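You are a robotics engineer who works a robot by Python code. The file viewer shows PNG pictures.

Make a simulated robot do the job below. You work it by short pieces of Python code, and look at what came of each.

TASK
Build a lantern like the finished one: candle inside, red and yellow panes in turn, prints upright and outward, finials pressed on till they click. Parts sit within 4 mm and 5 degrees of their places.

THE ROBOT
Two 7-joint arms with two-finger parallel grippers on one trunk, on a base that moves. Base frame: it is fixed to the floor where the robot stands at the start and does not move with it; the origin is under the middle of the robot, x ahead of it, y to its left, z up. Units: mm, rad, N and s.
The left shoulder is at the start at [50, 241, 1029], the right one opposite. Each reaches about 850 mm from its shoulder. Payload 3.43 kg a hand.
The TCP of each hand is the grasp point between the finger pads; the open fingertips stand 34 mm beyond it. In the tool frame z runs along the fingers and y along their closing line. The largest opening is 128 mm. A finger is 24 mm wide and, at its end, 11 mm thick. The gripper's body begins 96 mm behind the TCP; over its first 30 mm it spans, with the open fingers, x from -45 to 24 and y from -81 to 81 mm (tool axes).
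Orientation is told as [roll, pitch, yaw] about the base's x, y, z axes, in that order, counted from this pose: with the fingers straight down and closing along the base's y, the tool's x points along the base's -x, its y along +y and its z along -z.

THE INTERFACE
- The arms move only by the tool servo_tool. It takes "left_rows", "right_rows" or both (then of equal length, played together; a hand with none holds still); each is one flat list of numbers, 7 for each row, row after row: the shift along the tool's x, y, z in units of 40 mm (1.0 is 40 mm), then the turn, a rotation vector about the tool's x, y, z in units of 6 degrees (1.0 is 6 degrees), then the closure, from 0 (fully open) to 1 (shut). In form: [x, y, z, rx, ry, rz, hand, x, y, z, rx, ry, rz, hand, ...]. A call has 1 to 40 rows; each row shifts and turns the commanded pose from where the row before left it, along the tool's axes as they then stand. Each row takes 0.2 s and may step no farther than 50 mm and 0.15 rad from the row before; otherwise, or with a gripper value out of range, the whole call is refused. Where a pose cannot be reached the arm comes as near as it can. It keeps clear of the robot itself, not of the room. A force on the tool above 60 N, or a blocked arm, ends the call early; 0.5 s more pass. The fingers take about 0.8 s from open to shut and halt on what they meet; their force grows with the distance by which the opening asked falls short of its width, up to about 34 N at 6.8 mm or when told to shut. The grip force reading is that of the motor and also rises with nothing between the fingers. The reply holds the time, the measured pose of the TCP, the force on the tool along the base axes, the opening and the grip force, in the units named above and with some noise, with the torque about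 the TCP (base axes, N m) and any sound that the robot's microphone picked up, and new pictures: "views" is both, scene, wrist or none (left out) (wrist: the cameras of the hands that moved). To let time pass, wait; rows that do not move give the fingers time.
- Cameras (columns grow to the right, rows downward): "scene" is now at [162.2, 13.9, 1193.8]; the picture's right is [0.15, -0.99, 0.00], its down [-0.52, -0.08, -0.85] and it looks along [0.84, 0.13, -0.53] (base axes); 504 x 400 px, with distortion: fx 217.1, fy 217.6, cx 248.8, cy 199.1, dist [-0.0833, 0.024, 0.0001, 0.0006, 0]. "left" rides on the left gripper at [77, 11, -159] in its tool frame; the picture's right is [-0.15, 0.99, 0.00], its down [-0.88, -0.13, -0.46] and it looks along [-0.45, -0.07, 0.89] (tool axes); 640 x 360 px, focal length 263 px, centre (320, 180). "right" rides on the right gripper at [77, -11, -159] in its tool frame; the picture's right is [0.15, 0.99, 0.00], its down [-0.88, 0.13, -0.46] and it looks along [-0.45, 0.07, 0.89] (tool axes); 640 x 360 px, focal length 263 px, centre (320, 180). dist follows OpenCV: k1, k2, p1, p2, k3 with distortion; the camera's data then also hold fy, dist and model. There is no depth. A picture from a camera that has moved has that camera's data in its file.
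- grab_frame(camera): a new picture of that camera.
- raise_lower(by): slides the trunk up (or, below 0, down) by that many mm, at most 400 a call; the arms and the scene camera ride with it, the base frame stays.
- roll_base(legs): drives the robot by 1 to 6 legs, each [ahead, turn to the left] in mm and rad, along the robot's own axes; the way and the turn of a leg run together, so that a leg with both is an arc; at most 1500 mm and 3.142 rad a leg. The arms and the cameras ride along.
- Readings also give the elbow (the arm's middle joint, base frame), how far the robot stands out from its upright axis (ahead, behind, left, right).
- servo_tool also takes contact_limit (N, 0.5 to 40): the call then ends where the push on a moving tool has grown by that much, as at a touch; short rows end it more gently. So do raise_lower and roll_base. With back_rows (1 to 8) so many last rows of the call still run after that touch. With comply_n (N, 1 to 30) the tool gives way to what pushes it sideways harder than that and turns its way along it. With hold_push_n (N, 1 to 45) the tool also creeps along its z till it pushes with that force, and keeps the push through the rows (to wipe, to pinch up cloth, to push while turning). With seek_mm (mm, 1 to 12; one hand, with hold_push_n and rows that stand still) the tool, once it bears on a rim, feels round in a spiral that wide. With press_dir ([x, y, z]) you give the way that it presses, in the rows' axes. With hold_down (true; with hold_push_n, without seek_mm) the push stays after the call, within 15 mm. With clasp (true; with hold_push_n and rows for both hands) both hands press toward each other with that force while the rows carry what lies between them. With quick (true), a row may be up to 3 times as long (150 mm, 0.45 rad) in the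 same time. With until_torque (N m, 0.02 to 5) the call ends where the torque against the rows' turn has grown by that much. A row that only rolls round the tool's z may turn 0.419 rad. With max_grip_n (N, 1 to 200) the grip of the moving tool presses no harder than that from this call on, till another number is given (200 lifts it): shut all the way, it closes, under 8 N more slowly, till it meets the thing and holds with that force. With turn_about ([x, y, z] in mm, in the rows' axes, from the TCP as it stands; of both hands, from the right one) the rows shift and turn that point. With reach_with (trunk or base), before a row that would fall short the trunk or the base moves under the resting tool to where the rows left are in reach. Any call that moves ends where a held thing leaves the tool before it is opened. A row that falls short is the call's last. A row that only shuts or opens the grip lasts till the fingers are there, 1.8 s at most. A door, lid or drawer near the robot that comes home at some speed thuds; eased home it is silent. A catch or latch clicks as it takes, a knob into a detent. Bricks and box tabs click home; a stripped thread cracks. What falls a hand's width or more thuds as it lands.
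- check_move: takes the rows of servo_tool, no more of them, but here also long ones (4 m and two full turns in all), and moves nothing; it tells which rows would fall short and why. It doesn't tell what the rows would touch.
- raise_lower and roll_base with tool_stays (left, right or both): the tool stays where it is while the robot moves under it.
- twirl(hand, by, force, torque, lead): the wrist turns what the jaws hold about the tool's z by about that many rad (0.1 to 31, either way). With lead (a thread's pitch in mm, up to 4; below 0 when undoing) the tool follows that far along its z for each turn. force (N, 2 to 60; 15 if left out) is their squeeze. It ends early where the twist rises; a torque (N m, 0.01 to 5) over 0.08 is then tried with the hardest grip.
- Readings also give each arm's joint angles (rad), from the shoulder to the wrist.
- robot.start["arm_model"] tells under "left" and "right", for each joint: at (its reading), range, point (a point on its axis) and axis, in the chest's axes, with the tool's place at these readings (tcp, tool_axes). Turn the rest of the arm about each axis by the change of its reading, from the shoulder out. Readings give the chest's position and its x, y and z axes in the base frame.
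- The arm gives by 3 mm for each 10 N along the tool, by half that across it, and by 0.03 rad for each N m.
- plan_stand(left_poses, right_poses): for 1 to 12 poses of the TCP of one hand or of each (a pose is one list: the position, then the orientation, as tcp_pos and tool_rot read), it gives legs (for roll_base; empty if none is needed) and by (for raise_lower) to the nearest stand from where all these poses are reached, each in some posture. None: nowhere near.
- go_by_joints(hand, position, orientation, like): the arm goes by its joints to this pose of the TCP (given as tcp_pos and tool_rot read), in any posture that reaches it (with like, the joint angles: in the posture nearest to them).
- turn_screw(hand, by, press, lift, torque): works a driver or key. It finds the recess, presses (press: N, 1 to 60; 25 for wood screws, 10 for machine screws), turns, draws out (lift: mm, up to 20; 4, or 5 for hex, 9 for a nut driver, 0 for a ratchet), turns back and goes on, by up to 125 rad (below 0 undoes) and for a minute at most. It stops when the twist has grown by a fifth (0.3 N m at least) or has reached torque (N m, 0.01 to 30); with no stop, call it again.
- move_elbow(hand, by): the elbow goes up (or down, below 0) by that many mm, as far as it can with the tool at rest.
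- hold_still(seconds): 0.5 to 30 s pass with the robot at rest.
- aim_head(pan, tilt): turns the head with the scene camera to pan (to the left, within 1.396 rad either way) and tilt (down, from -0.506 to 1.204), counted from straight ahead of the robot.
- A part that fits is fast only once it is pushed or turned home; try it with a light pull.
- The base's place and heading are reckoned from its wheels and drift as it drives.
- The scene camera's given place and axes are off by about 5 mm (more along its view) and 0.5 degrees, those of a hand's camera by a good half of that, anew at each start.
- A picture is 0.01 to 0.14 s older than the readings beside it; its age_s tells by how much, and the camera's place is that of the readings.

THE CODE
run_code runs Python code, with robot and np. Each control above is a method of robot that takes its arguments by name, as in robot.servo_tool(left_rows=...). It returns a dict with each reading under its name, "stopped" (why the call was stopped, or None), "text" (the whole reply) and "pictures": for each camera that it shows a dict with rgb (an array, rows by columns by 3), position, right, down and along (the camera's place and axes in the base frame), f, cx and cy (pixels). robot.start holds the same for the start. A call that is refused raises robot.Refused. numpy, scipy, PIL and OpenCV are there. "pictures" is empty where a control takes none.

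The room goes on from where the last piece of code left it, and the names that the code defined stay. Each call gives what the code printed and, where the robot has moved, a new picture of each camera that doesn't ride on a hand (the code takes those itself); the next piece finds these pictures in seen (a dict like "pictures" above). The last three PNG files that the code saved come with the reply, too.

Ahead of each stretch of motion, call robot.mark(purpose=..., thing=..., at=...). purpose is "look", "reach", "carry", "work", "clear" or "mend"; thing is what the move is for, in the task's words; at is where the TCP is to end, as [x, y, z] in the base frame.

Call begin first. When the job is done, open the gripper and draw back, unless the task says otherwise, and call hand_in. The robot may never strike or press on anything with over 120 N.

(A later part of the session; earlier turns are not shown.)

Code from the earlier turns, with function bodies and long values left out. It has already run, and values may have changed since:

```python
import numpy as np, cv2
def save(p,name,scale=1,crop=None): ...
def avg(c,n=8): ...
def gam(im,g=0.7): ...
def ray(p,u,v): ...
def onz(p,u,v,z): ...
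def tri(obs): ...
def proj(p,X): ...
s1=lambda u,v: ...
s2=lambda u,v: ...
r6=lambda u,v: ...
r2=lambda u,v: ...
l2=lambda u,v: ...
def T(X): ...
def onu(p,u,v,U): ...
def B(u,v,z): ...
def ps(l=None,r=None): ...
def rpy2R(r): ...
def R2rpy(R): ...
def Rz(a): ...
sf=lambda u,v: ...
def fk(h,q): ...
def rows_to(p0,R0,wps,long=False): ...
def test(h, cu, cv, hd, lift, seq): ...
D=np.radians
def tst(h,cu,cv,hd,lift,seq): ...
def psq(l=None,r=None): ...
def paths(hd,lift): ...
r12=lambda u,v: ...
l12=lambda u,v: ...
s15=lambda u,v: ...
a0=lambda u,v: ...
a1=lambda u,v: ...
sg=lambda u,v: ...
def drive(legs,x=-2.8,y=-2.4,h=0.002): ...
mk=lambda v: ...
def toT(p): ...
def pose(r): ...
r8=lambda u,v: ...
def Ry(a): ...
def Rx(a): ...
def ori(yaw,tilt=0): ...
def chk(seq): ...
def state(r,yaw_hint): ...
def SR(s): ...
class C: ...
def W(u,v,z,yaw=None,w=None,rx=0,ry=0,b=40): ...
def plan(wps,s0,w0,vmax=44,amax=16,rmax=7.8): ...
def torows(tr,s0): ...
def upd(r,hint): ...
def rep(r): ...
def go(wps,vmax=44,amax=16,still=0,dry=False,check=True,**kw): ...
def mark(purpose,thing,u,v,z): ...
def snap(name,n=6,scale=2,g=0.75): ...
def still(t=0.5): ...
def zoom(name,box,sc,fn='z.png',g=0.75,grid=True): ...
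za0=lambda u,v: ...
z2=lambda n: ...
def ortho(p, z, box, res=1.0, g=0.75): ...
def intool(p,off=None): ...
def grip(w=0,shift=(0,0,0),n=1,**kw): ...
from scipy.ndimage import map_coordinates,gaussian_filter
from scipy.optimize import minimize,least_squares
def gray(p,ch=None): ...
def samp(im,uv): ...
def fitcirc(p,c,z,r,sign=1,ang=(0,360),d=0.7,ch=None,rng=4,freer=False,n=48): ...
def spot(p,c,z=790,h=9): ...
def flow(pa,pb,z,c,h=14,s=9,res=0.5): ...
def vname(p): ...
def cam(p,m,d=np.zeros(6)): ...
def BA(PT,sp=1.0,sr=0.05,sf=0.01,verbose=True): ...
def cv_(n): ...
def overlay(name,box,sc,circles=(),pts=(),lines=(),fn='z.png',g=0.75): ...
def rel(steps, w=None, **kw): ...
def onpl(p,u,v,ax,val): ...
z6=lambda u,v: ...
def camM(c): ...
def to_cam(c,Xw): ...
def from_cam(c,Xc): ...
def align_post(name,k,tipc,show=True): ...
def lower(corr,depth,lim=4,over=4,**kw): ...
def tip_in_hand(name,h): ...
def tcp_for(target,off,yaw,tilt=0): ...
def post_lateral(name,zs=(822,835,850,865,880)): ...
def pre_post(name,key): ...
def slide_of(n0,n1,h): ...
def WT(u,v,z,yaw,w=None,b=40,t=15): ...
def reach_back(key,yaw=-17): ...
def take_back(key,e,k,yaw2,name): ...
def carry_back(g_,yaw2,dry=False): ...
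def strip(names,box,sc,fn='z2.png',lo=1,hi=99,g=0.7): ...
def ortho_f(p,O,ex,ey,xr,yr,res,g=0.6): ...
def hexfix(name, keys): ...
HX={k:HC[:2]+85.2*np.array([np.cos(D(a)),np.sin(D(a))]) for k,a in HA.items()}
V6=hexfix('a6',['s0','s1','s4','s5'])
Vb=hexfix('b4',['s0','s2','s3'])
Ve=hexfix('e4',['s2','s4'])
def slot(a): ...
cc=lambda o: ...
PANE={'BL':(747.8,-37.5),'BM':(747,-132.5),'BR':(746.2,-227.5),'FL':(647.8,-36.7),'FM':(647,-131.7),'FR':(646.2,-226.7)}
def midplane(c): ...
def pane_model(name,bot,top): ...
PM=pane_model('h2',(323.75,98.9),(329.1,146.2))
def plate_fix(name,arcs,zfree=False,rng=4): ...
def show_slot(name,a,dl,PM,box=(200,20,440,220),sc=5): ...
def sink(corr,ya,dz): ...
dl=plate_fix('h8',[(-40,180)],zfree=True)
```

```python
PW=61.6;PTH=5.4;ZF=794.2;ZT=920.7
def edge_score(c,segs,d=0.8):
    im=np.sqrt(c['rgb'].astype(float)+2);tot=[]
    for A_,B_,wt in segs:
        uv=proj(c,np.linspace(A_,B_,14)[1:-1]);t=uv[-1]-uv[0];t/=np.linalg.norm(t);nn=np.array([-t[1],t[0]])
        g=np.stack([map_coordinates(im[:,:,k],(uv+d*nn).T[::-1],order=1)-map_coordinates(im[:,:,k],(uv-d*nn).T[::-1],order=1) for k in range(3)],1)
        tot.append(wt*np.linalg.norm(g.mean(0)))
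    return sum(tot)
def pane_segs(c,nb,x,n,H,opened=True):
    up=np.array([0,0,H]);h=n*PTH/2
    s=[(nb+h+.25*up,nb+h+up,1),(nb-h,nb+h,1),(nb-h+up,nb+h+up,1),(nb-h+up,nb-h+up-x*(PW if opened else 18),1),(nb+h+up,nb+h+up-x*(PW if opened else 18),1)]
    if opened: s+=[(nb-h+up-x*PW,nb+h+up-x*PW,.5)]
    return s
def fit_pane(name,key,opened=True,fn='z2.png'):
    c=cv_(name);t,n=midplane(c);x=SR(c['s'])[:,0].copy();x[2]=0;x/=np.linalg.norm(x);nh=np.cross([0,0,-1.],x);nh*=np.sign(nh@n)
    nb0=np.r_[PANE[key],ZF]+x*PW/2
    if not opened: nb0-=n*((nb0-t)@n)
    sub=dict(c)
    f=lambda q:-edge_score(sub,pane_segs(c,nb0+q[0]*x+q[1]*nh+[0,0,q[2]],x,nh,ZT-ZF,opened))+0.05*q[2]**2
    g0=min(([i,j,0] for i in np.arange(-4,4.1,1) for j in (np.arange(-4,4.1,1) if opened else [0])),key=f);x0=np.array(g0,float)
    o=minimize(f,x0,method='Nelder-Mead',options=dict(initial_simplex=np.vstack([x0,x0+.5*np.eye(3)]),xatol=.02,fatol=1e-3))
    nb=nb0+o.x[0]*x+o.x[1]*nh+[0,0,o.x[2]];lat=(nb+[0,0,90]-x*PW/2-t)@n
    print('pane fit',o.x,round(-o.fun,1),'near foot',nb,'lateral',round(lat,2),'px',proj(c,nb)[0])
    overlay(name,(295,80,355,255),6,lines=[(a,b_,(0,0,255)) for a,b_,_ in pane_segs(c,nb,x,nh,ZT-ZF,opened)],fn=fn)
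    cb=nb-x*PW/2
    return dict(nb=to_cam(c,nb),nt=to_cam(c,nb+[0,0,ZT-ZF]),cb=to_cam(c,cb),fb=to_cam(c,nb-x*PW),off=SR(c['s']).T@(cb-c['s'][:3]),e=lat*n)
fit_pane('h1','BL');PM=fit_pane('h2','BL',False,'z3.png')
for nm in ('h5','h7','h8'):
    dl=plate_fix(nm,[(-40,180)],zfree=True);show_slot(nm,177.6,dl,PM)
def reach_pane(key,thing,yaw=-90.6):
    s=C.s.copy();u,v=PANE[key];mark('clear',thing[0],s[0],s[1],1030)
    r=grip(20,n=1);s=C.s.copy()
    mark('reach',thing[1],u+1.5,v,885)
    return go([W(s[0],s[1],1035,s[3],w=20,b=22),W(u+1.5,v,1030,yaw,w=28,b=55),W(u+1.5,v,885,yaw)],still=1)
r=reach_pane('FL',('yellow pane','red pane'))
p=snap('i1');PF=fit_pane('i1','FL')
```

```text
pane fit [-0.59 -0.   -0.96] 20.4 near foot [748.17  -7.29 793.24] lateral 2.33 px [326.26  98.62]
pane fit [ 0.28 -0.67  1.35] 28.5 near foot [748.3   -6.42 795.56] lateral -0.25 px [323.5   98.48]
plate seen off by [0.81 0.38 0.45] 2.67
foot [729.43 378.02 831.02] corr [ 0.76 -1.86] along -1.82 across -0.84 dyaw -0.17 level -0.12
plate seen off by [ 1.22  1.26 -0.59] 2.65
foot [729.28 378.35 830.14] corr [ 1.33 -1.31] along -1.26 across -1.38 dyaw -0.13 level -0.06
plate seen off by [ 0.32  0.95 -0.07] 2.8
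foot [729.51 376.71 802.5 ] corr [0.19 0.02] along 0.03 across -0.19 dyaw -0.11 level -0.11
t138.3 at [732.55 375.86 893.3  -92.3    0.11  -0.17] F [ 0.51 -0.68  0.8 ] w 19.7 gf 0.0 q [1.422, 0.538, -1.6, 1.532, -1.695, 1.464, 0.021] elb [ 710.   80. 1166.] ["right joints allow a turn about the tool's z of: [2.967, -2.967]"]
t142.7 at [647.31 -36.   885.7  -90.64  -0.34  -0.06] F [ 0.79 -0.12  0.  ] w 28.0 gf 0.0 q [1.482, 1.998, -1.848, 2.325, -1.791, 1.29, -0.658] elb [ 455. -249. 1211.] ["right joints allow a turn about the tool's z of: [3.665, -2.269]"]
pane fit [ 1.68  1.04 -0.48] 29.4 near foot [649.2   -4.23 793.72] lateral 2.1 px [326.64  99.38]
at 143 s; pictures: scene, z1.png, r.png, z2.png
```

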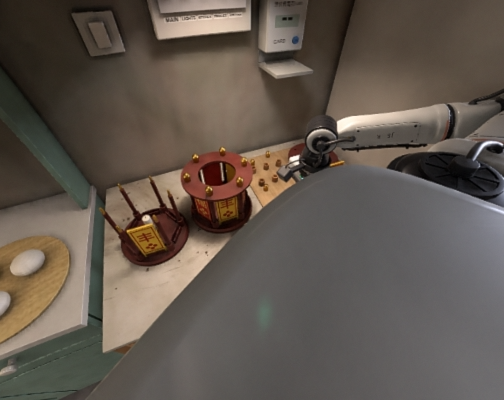

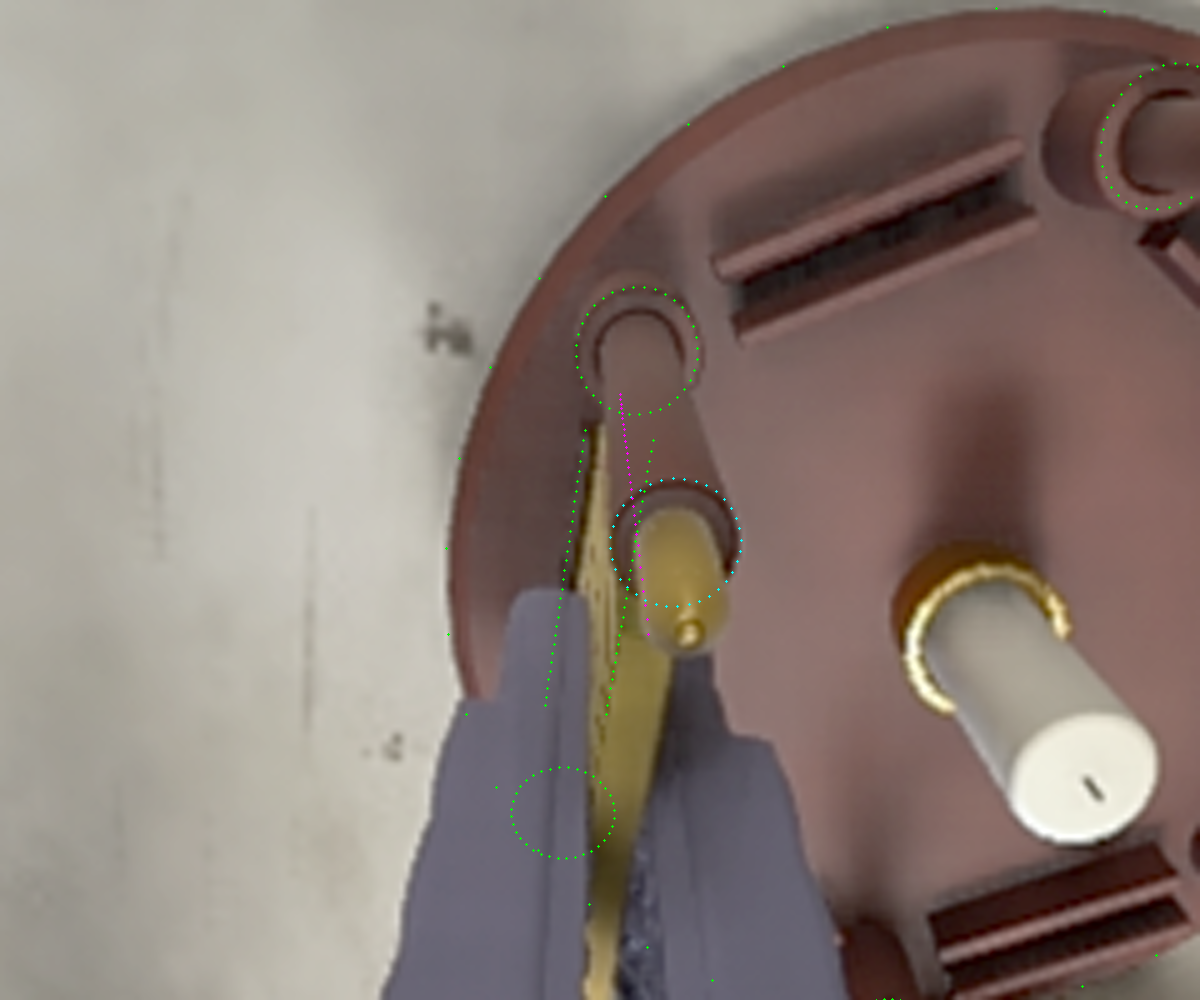

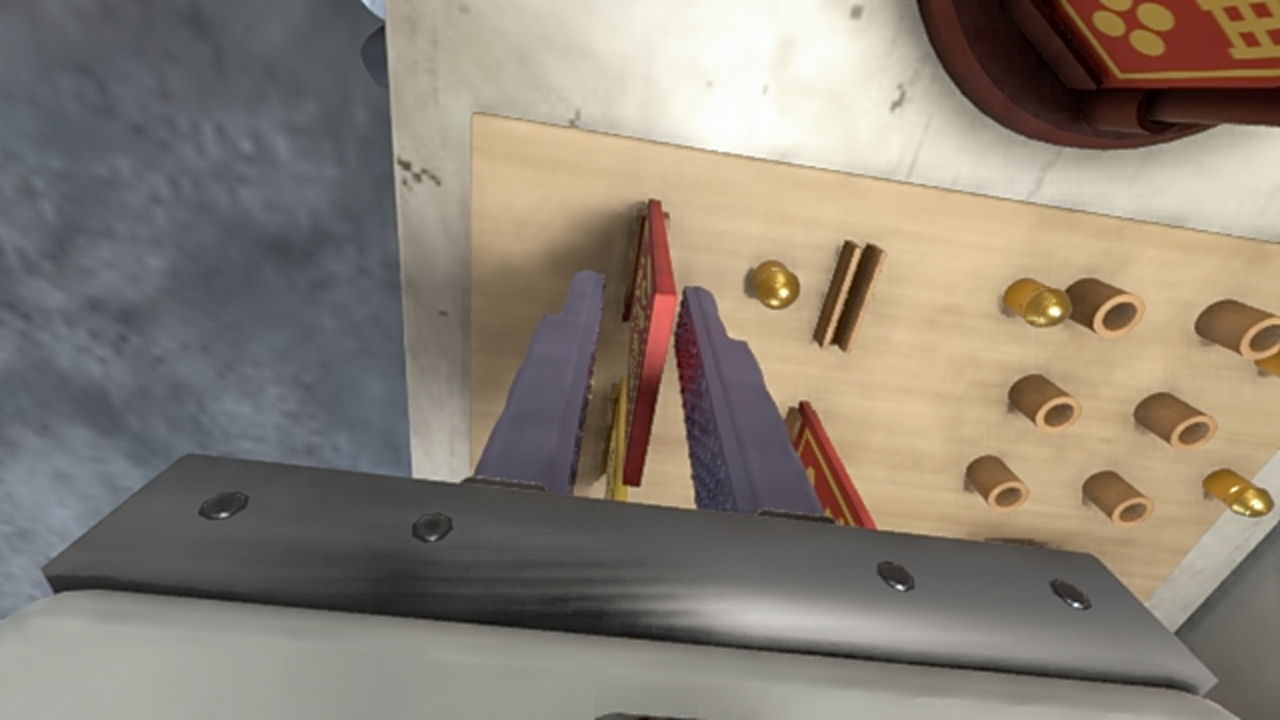

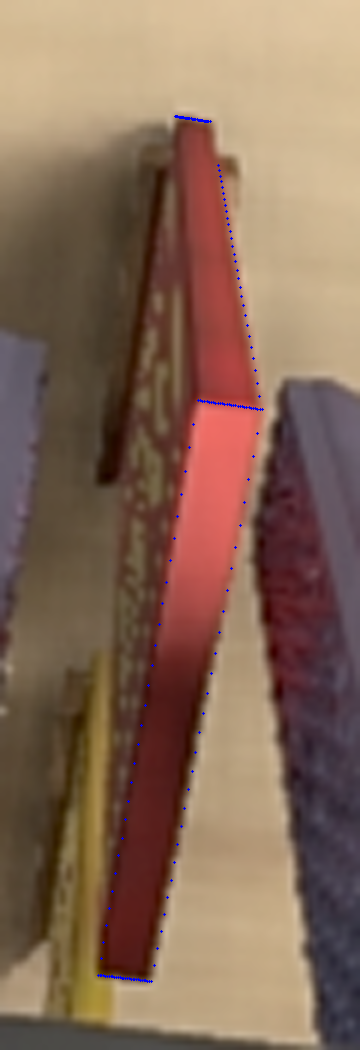

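```python
print('h open',fit_pane('h1','BL')['nb'],'closed',PM['nb'])
def take_pane(key,thing,name,PF,a,yaw_pick=-90.6,dy=None,via=None):
    u,v=PANE[key];mark('reach',thing,u+1.5,v,885)
    r=grip(0,shift=PF['e'],n=2)
    if not 4<r['right_width']<7: raise Exception('grip')
    p=snap(name+'2',scale=0);PM=fit_pane(name+'2',key,False);print('open',PF['nb'],'closed',PM['nb'])
    O,ex,ey=slot(a);yaw2=C.s[3]+dy
    g_=tcp_for(O+[0,0,974],PM['off'],yaw2);s=C.s.copy()
    mark('carry',thing,g_[0],g_[1],893)
    tr=np.array([np.r_[s[:2],s[2]+z,s[3:],0] for z in (2,7,15,26)])
    s1=tr[-1,:6];d=(g_[:2]-s[:2])/np.linalg.norm(g_[:2]-s[:2])
    wp=[W(s[0],s[1],1085,s[3],b=75)]+(via or [])+[W(*(g_[:2]-30*d),1085,yaw2,b=40),W(*g_,yaw2)]
    tr2=plan(wp,s1,0);tr=np.vstack([tr,tr2,tr2[-1:]]);rows=torows(tr,C.s)
    t=robot.check_move(right_rows=rows[:280])['text'];print(len(tr),t)
    if 'every row' not in t: return PM,rows,yaw2
    for i in range(0,len(rows),280):
        r=robot.servo_tool(right_rows=rows[i:i+280])
        if r['stopped']: break
    upd(r,yaw2);rep(r);snap(name+'3');return PM,None,yaw2
PM,rows,yaw2=take_pane('FL','red pane','i',PF,-122.4,dy=58.2)
```

```text
pane fit [-0.59 -0.   -0.96] 20.4 near foot [748.17  -7.29 793.24] lateral 2.33 px [326.26  98.62]
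h open [  5.77 -74.98 242.31] closed [  3.21 -74.81 241.34]
t143.4 at [649.3  -35.49 886.   -90.7   -0.46   0.06] F [0.01 0.1  0.1 ] w 5.2 gf 33.8 q [1.482, 1.991, -1.847, 2.318, -1.787, 1.29, -0.66] elb [ 455. -250. 1208.] ["right joints allow a turn about the tool's z of: [3.665, -2.269]"]
pane fit [ 1.24  0.45 -0.3 ] 23.8 near foot [647.99  -4.66 793.9 ] lateral 0.14 px [324.47  99.28]
open [  6.14 -74.49 243.  ] closed [  4.13 -74.59 243.05]
19 every row is in reach
t147.4 at [ 764.23  309.9  1066.3   -32.6     0.11   -0.34] F [ 0.51  0.03 -1.5 ] w 5.1 gf 33.6 q [1.66, 0.719, -1.4, 1.604, -1.501, 1.801, -1.126] elb [ 705.   24. 1236.] ["right joints allow a turn about the tool's z of: [4.189, -1.745]"]
at 147 s; pictures: scene, z2.png, r.png
```

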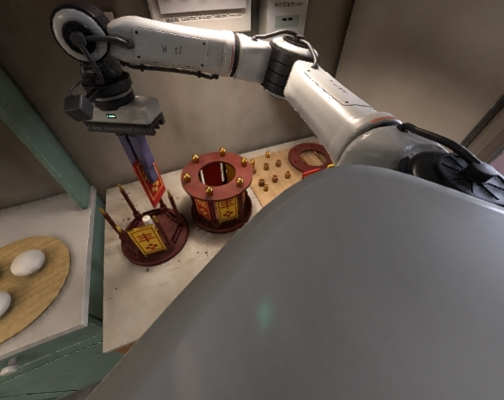

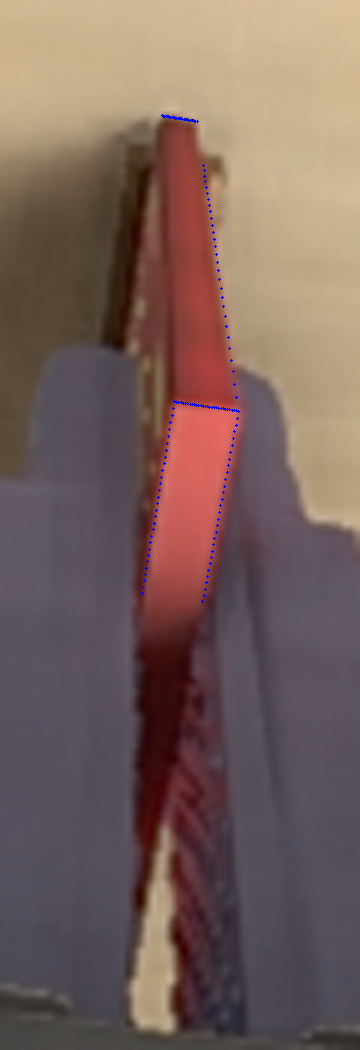

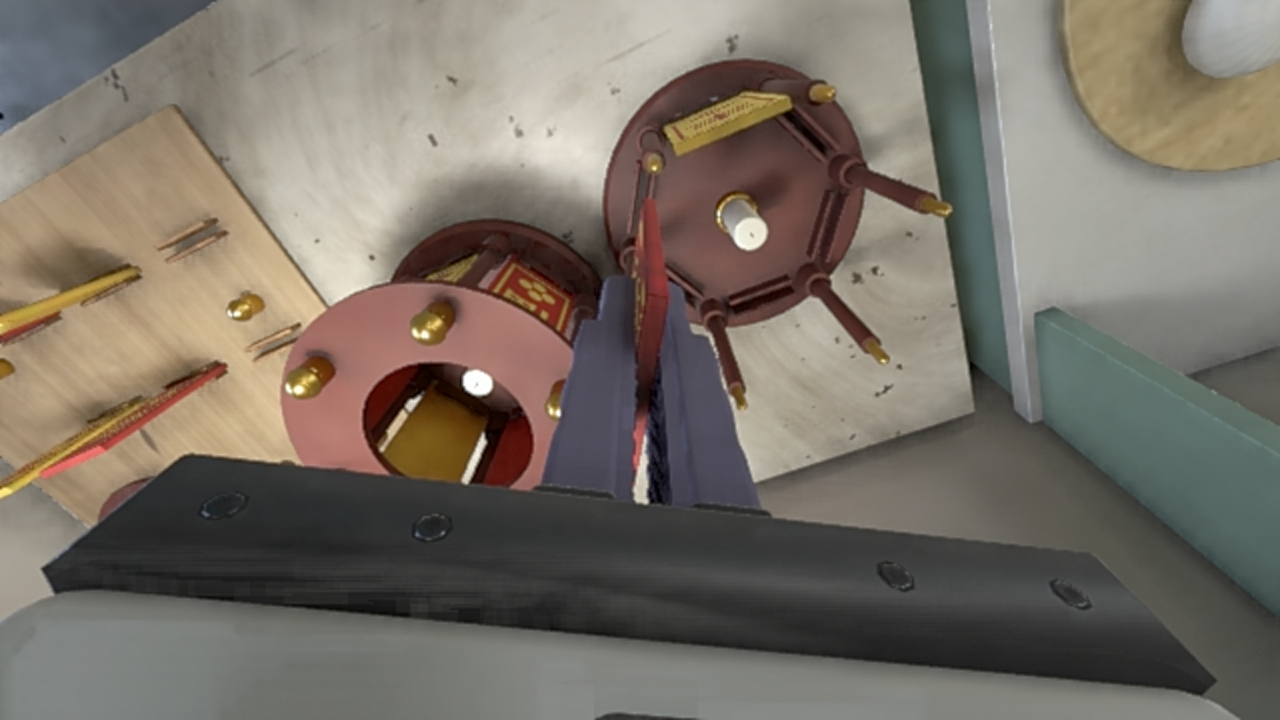

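```python
PLACED=[177.6]
def show_slot(name,a,dl,PM,box=(285,20,525,220),sc=5):
    c=cv_(name);O,ex,ey=slot(a);O=O+dl;zz=np.array([0,0,1.])
    circ=[(np.array([803.05,372.8,798])+dl,103)]+[(np.r_[HX[k],829.8]+dl,10.5) for k in HX]+[(np.r_[HX[k],936.5]+dl,5.8,(0,255,255)) for k in HX]
    ln=[(O+817*zz+sg*6*ey-26.5*ex,O+817*zz+sg*6*ey+26.5*ex) for sg in(1,-1)]
    ln+=[(from_cam(c,PM['nb']),from_cam(c,PM['nt']),(255,0,255))]
    for a2 in PLACED:
        O2,e2,n2=slot(a2);ln+=[(O2+dl+928*zz-30.8*e2,O2+dl+928*zz+30.8*e2,(0,0,255))]
    overlay(name,box,sc,circ,lines=ln,fn='z1.png',g=.6)
    cb=from_cam(c,PM['cb']);dv=from_cam(c,PM['nb'])-from_cam(c,PM['fb']);dv/=np.linalg.norm(dv)
    ya=np.degrees(np.arcsin(np.cross(dv*np.sign(dv@ex),ex)[2]))
    up=from_cam(c,PM['nt'])-from_cam(c,PM['nb']);up/=np.linalg.norm(up)
    print('foot',cb,'corr',(O-cb)[:2],'along',round((O-cb)@ex,2),'across',round((O-cb)@ey,2),'dyaw',round(ya,2),'lean',np.degrees([up@ex,up@ey]))
    return (O-cb)[:2],ya,cb[2]-dl[2]
def fixp(name,a,PM,lo=-218,hi=0):
    dl=plate_fix(name,[(a+lo,a+hi)],zfree=True);return show_slot(name,a,dl,PM)
corr,ya,zb_=fixp('i3',-122.4,PM)
```

```text
plate seen off by [ 0.29 -0.87  0.15] 2.64
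foot [763.91 308.15 973.3 ] corr [-0.04  1.36] along 0.77 across -1.13 dyaw 0.15 lean [0.4  0.23]
at 147 s; pictures: z1.png
```

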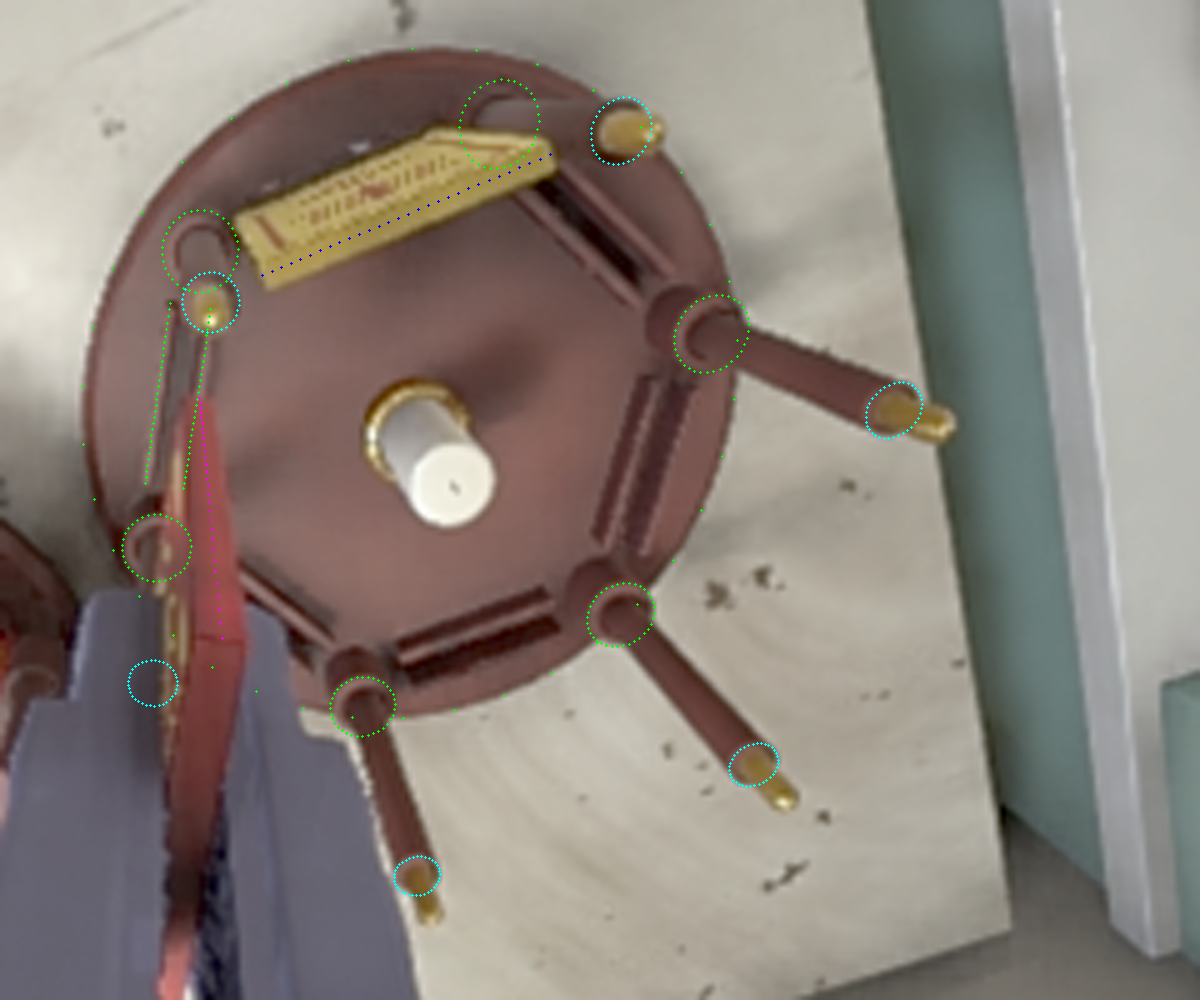

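```python
r=sink(corr,ya,zb_-839)
p=snap('i4',scale=0);corr,ya,zb_=fixp('i4',-122.4,PM)
```

```text
t149.3 at [763.69 311.7  931.8  -32.72   0.17  -0.34] F [-0.74 -0.19 -0.1 ] w 5.1 gf 33.8 q [1.445, 0.738, -1.52, 1.642, -1.672, 1.545, -1.121] elb [ 705.   18. 1177.] ["right joints allow a turn about the tool's z of: [4.189, -1.745]"]
plate seen off by [-0.96  0.01  0.52] 2.92
foot [762.21 312.32 838.9 ] corr [ 0.41 -1.92] along -1.37 across 1.4 dyaw 0.31 lean [0.31 0.36]
at 149 s; pictures: scene, z1.png
```

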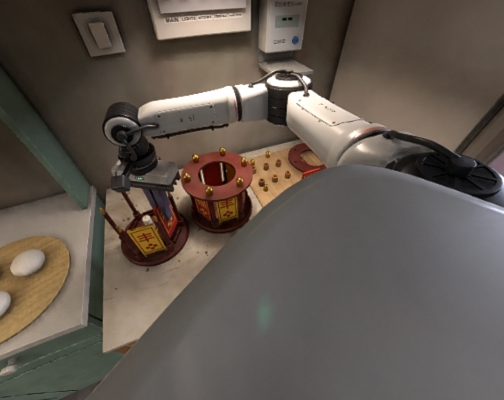

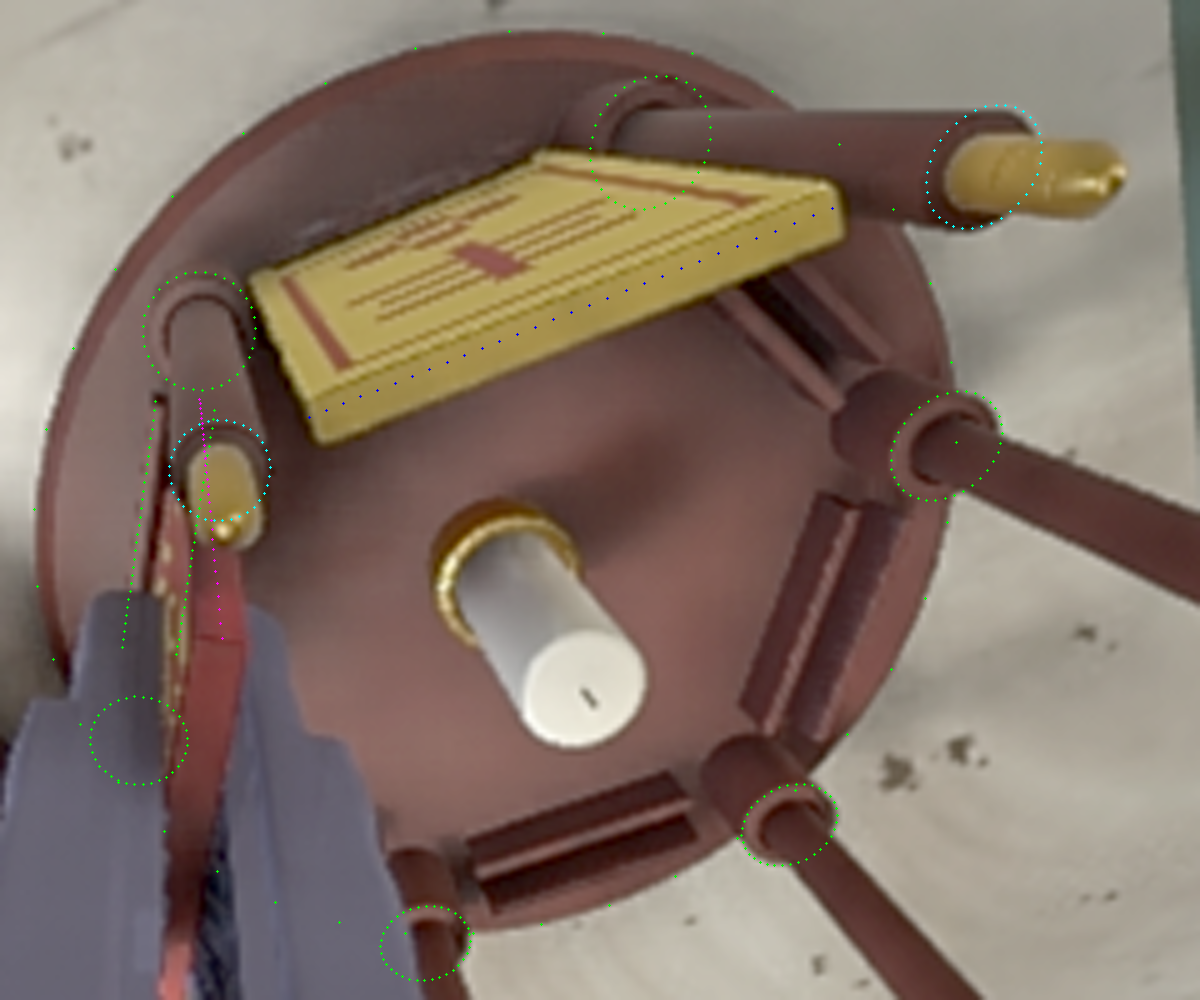

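```python
r=lower(corr,zb_-801.7)
p=snap('i5',scale=0);corr,ya,zb_=fixp('i5',-122.4,PM)
```

```text
t152.4 at [763.44 310.02 894.1  -32.49   0.29  -0.34] F [ 1.08  0.45 -0.1 ] w 5.1 gf 34.2 q [1.381, 0.735, -1.546, 1.621, -1.724, 1.475, -1.133] elb [ 704.   16. 1163.] ["right joints allow a turn about the tool's z of: [4.189, -1.745]", "stopped in row 12 (right hand): the force on the tool changed by as much as was asked; the commanded pose now lies on the row's line, as far along as the tool got"]
went down 37.7 of 36.7
plate seen off by [ 0.6   0.03 -0.86] 2.97
foot [765.28 310.59 800.6 ] corr [-1.11 -0.18] along 0.84 across 0.74 dyaw 0.23 lean [0.29 0.43]
at 152 s; pictures: scene, z1.png
```

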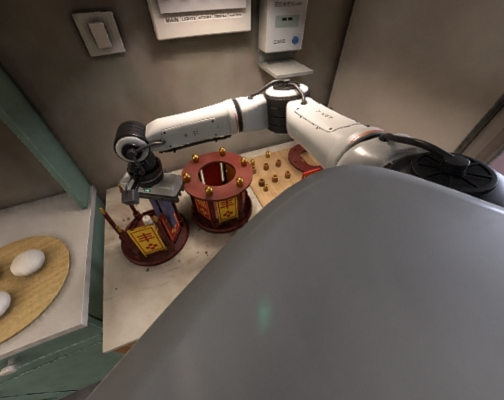

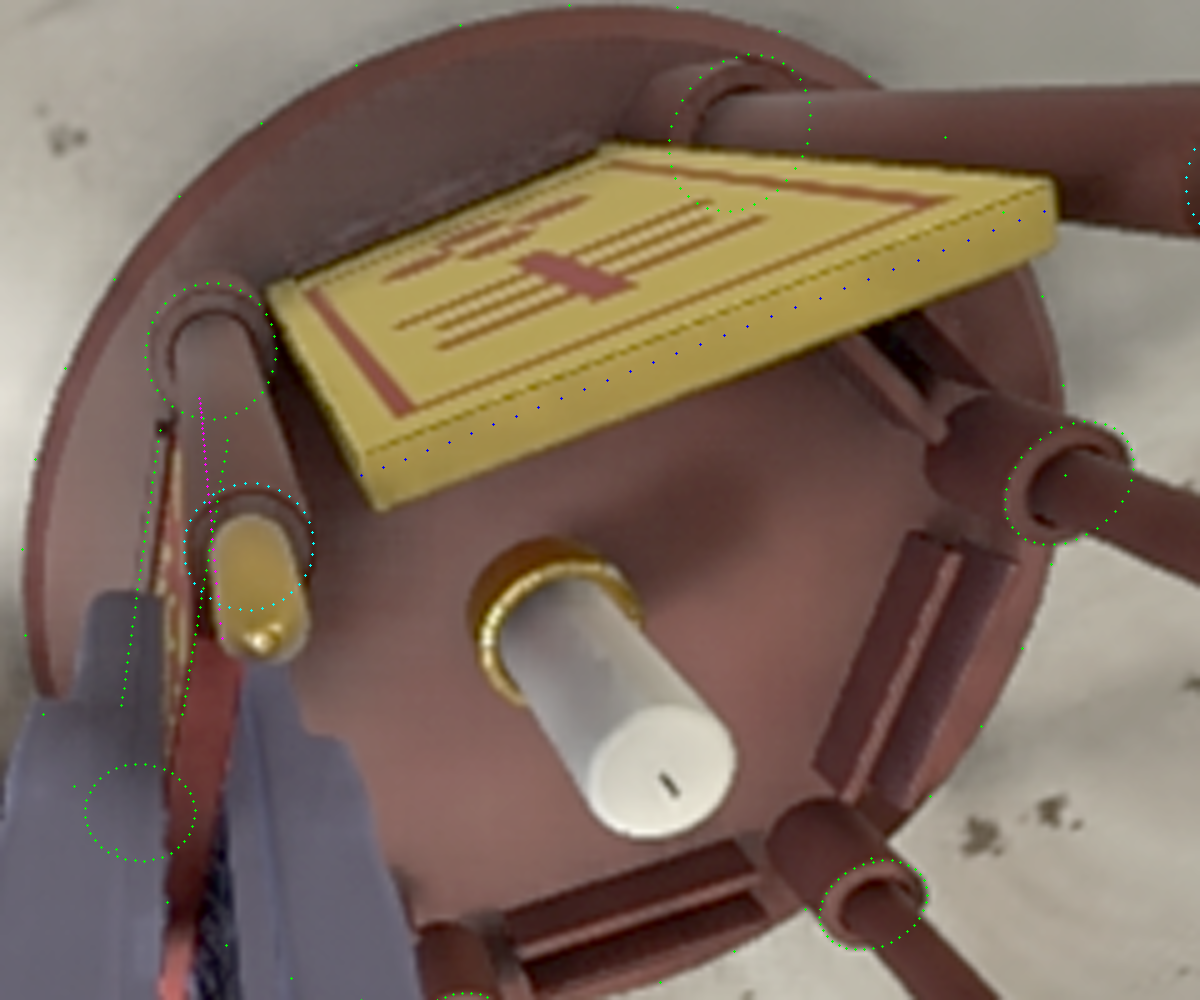

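```python
PLACED.append(-122.4)
r=reach_pane('FM',('red pane','yellow pane'))
p=snap('j1');PF=fit_pane('j1','FM')
```

```text
t152.9 at [764.08 308.21 893.4  -32.54   0.23  -0.23] F [1.33 0.11 0.8 ] w 20.4 gf 0.1 q [1.381, 0.74, -1.546, 1.627, -1.724, 1.475, -1.133] elb [ 704.   15. 1158.] ["right joints allow a turn about the tool's z of: [4.189, -1.745]"]
t157.6 at [ 649.34 -130.82  885.4   -90.41    0.06    0.  ] F [-0.17 -0.48 -0.3 ] w 28.0 gf 0.2 q [1.532, 2.217, -1.861, 2.159, -1.737, 1.292, -1.051] elb [ 387. -253. 1207.] ["right joints allow a turn about the tool's z of: [4.189, -1.92]"]
pane fit [0.75 0.25 0.37] 16.6 near foot [ 647.48 -100.15  794.57] lateral -1.14 px [322.47  98.44]
at 158 s; pictures: scene, r.png, z2.png
```

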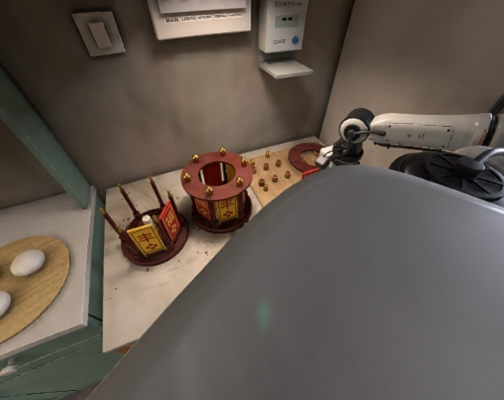

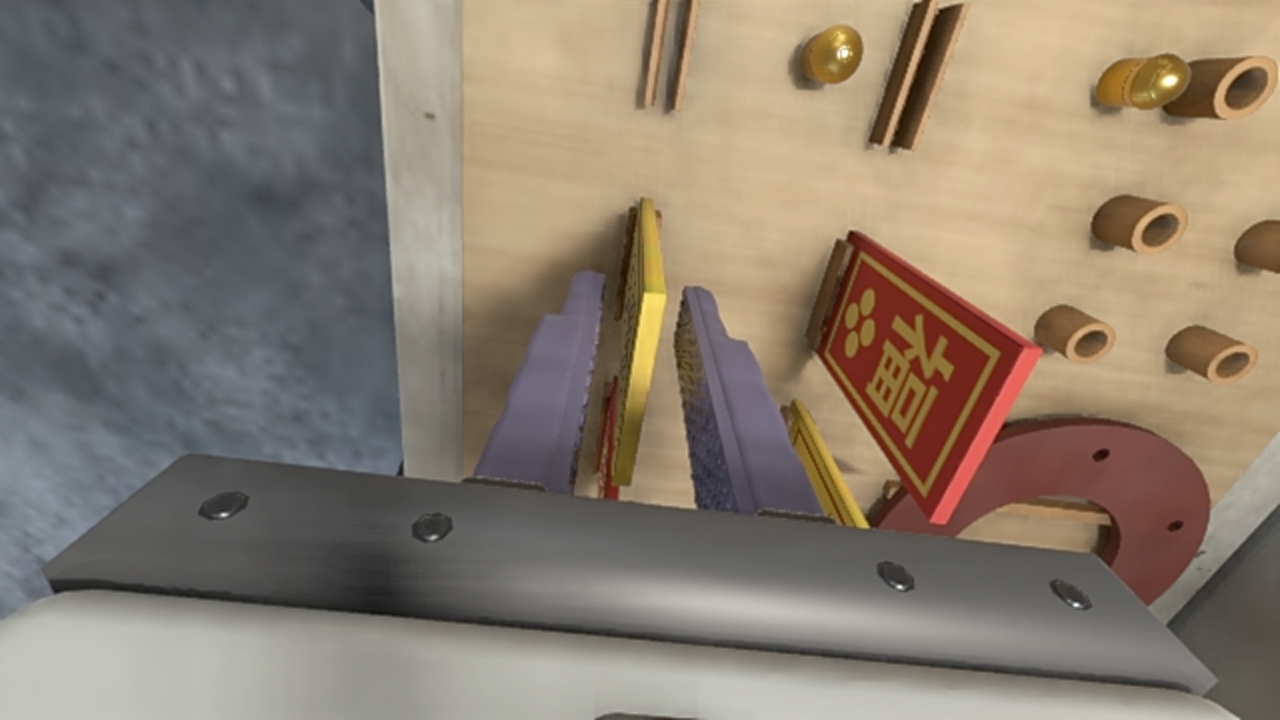

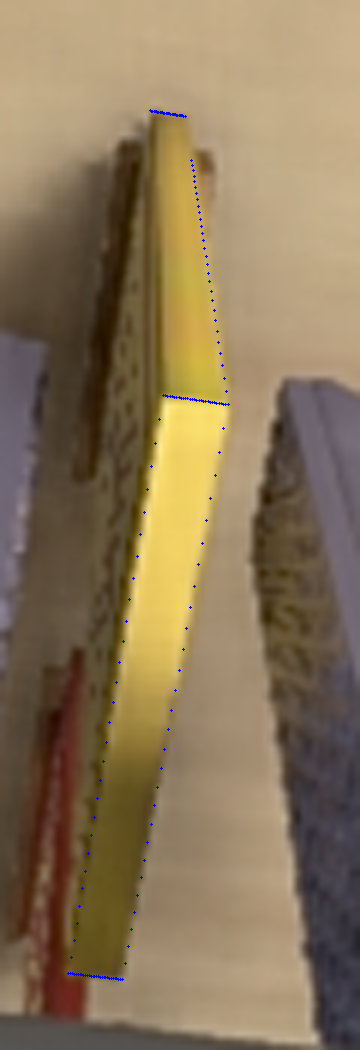

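```python
PM,rows,yaw2=take_pane('FM','yellow pane','j',PF,-62.4,dy=118.2)
if rows is None: corr,ya,zb_=fixp('j3',-62.4,PM,lo=-215,hi=-20)
```

```text
t158.3 at [ 648.69 -130.42  885.1   -90.41   -0.17    0.  ] F [ 0.21  0.07 -1.  ] w 5.1 gf 33.6 q [1.531, 2.217, -1.861, 2.159, -1.731, 1.293, -1.052] elb [ 389. -251. 1209.] ["right joints allow a turn about the tool's z of: [4.189, -1.92]"]
pane fit [1.89 0.24 0.17] 22.6 near foot [647.97 -99.02 794.37] lateral 0.1 px [324.33  98.44]
open [  2.27 -75.07 242.08] closed [  3.98 -74.99 241.83]
26 every row is in reach
t163.8 at [ 837.71  307.72 1064.9    27.62   -0.17   -0.11] F [-0.41 -0.04 -0.5 ] w 5.1 gf 34.1 q [1.688, 0.649, -1.445, 1.276, -1.541, 1.785, -2.44] elb [ 708.   44. 1233.] ["right joints allow a turn about the tool's z of: [5.411, -0.524]"]
plate seen off by [ 0.47 -0.56 -0.38] 1.96
foot [836.84 309.14 972.34] corr [ 0.94 -2.41] along 0.29 across 2.57 dyaw -0.1 lean [-0.01  0.03]
at 164 s; pictures: scene, z2.png, r.png, z1.png
```

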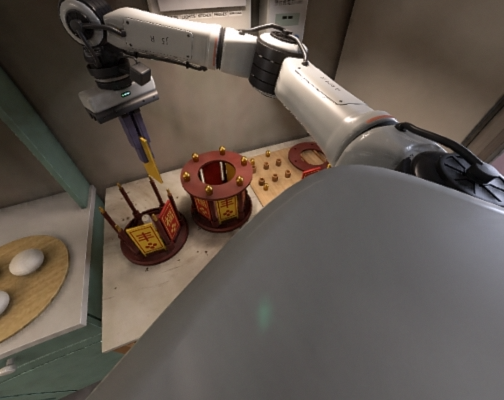

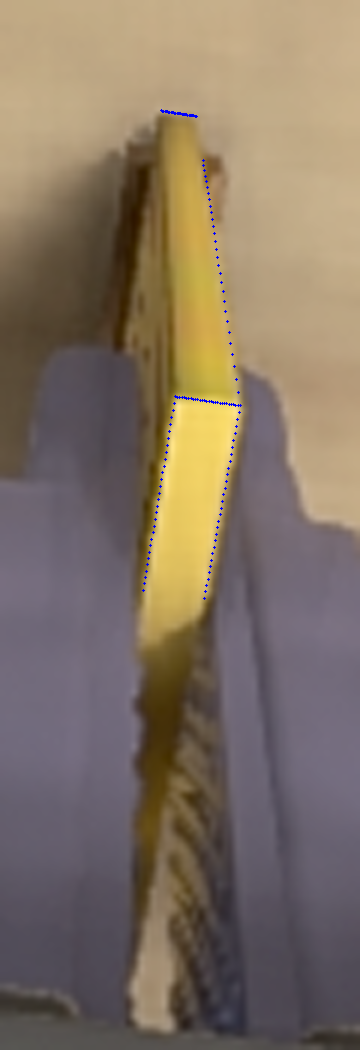

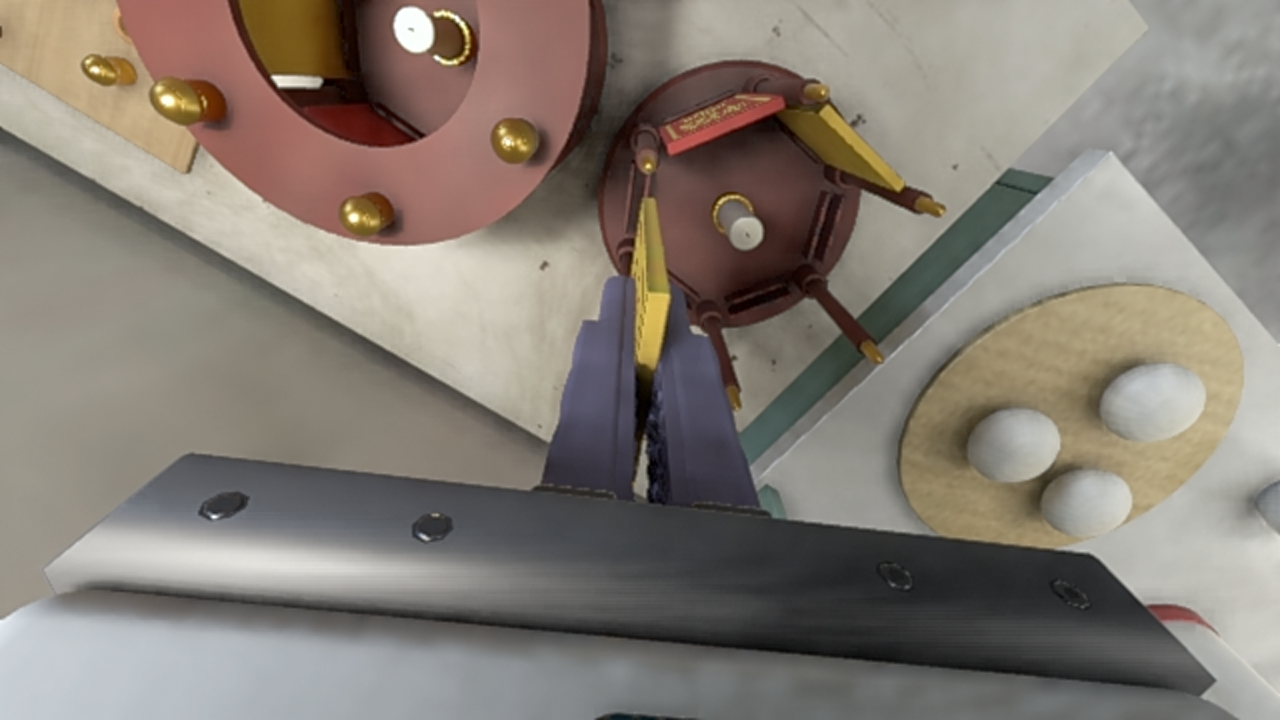

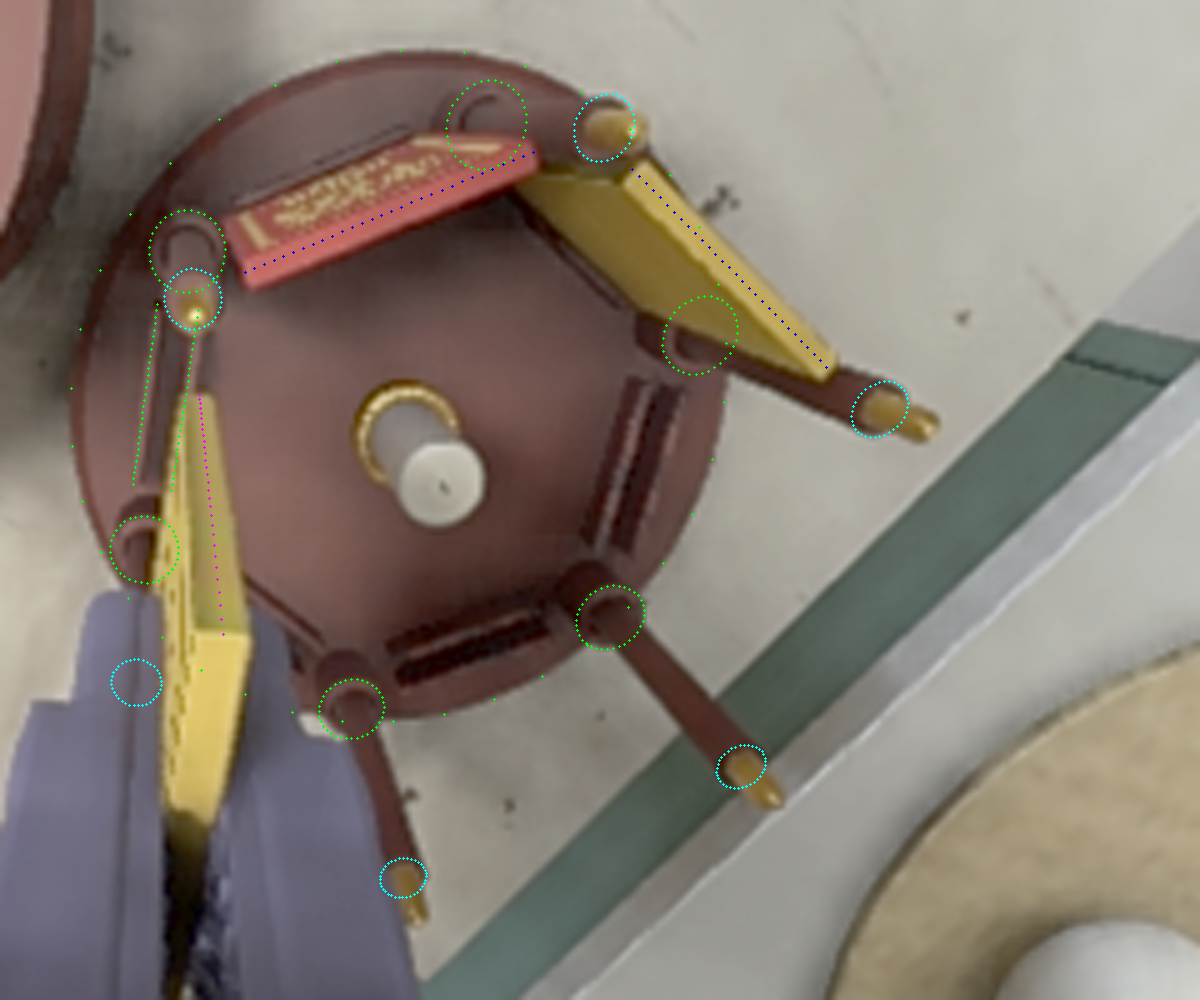

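```python
def place_pane(name,a,PM,corr,ya,zb_,lo=-215,hi=-20):
    O,ex,ey=slot(a)
    r=sink(corr+(0.9*ey-0.4*ex)[:2],ya,zb_-839)
    p=snap(name+'4',scale=0);corr,ya,zb_=fixp(name+'4',a,PM,lo,hi)
    if np.linalg.norm(corr)>4: print('large correction');return
    r=lower(corr+0.15*ex[:2],zb_-801.7)
    p=snap(name+'5',scale=0);return fixp(name+'5',a,PM,lo,hi)
out=place_pane('j',-62.4,PM,corr,ya,zb_)
```

```text
t165.9 at [838.86 304.62 931.1   27.44  -0.06  -0.17] F [ 0.07  0.49 -0.7 ] w 5.1 gf 34.1 q [1.475, 0.684, -1.532, 1.325, -1.641, 1.531, -2.431] elb [ 708.   31. 1181.] ["right joints allow a turn about the tool's z of: [5.411, -0.524]"]
plate seen off by [-0.44 -1.73  0.51] 2.06
foot [836.59 305.72 839.12] corr [ 0.28 -0.16] along -0.18 across 0.27 dyaw -0.01 lean [0.   0.18]
t168.8 at [837.77 305.39 893.    27.67  -0.06  -0.11] F [ 0.24 -0.44  0.6 ] w 5.1 gf 33.9 q [1.412, 0.672, -1.552, 1.304, -1.672, 1.463, -2.436] elb [ 704.   37. 1163.] ["right joints allow a turn about the tool's z of: [5.411, -0.524]", "stopped in row 12 (right hand): the force on the tool changed by as much as was asked; the commanded pose now lies on the row's line, as far along as the tool got"]
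went down 38.1 of 36.9
plate seen off by [-1.49 -1.54  0.06] 2.37
foot [834.47 306.32 801.28] corr [ 1.35 -0.57] along -0.93 across 1.13 dyaw -0.05 lean [-0.09  0.12]
at 169 s; pictures: scene, z1.png
```

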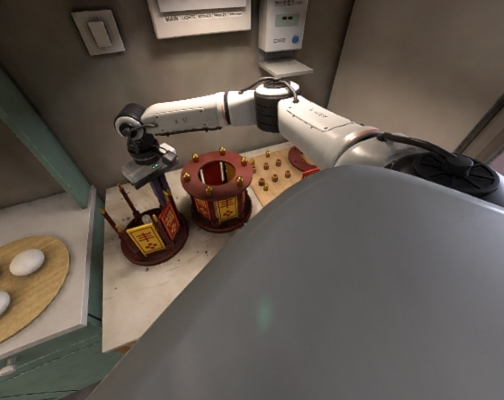

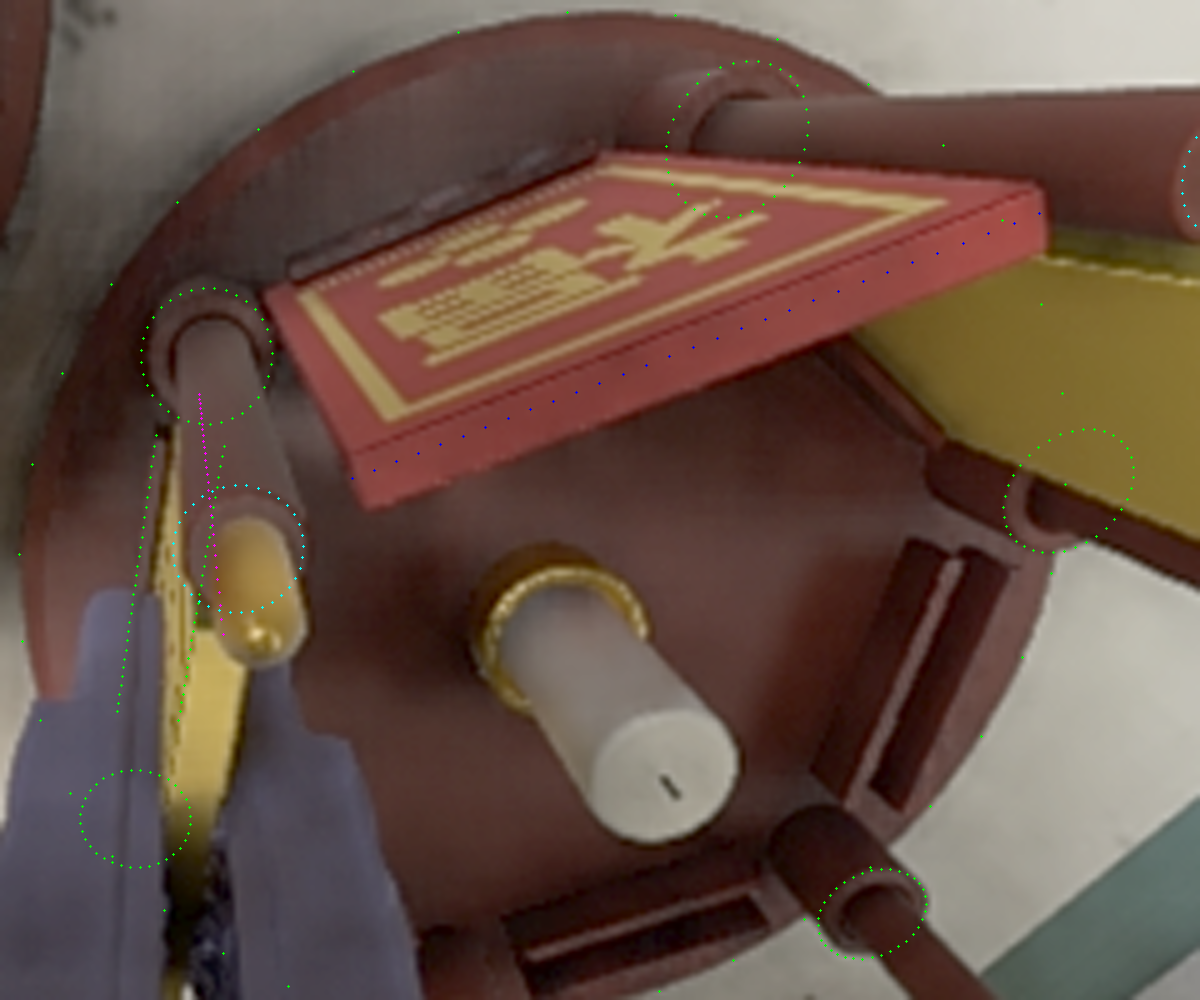

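```python
PLACED.append(-62.4)
r=reach_pane('BM',('yellow pane','red pane'))
p=snap('k1');PF=fit_pane('k1','BM')
```

```text
t169.5 at [839.01 302.88 894.8   27.39  -0.06   0.  ] F [-0.31 -0.05 -0.1 ] w 20.3 gf 0.0 q [1.41, 0.672, -1.55, 1.3, -1.672, 1.463, -2.442] elb [ 704.   37. 1163.] ["right joints allow a turn about the tool's z of: [5.411, -0.524]"]
t174.8 at [ 747.49 -131.6   884.8   -90.01   -0.11    0.  ] F [-1.26  0.39 -0.1 ] w 28.2 gf 0.1 q [1.517, 1.909, -1.805, 1.817, -1.621, 1.293, -1.107] elb [ 482. -243. 1204.] ["right joints allow a turn about the tool's z of: [4.014, -1.92]"]
pane fit [ 0.88  0.21 -0.54] 20.9 near foot [ 747.22 -100.82  793.66] lateral -0.46 px [323.74  99.63]
at 175 s; pictures: scene, r.png, z2.png
```

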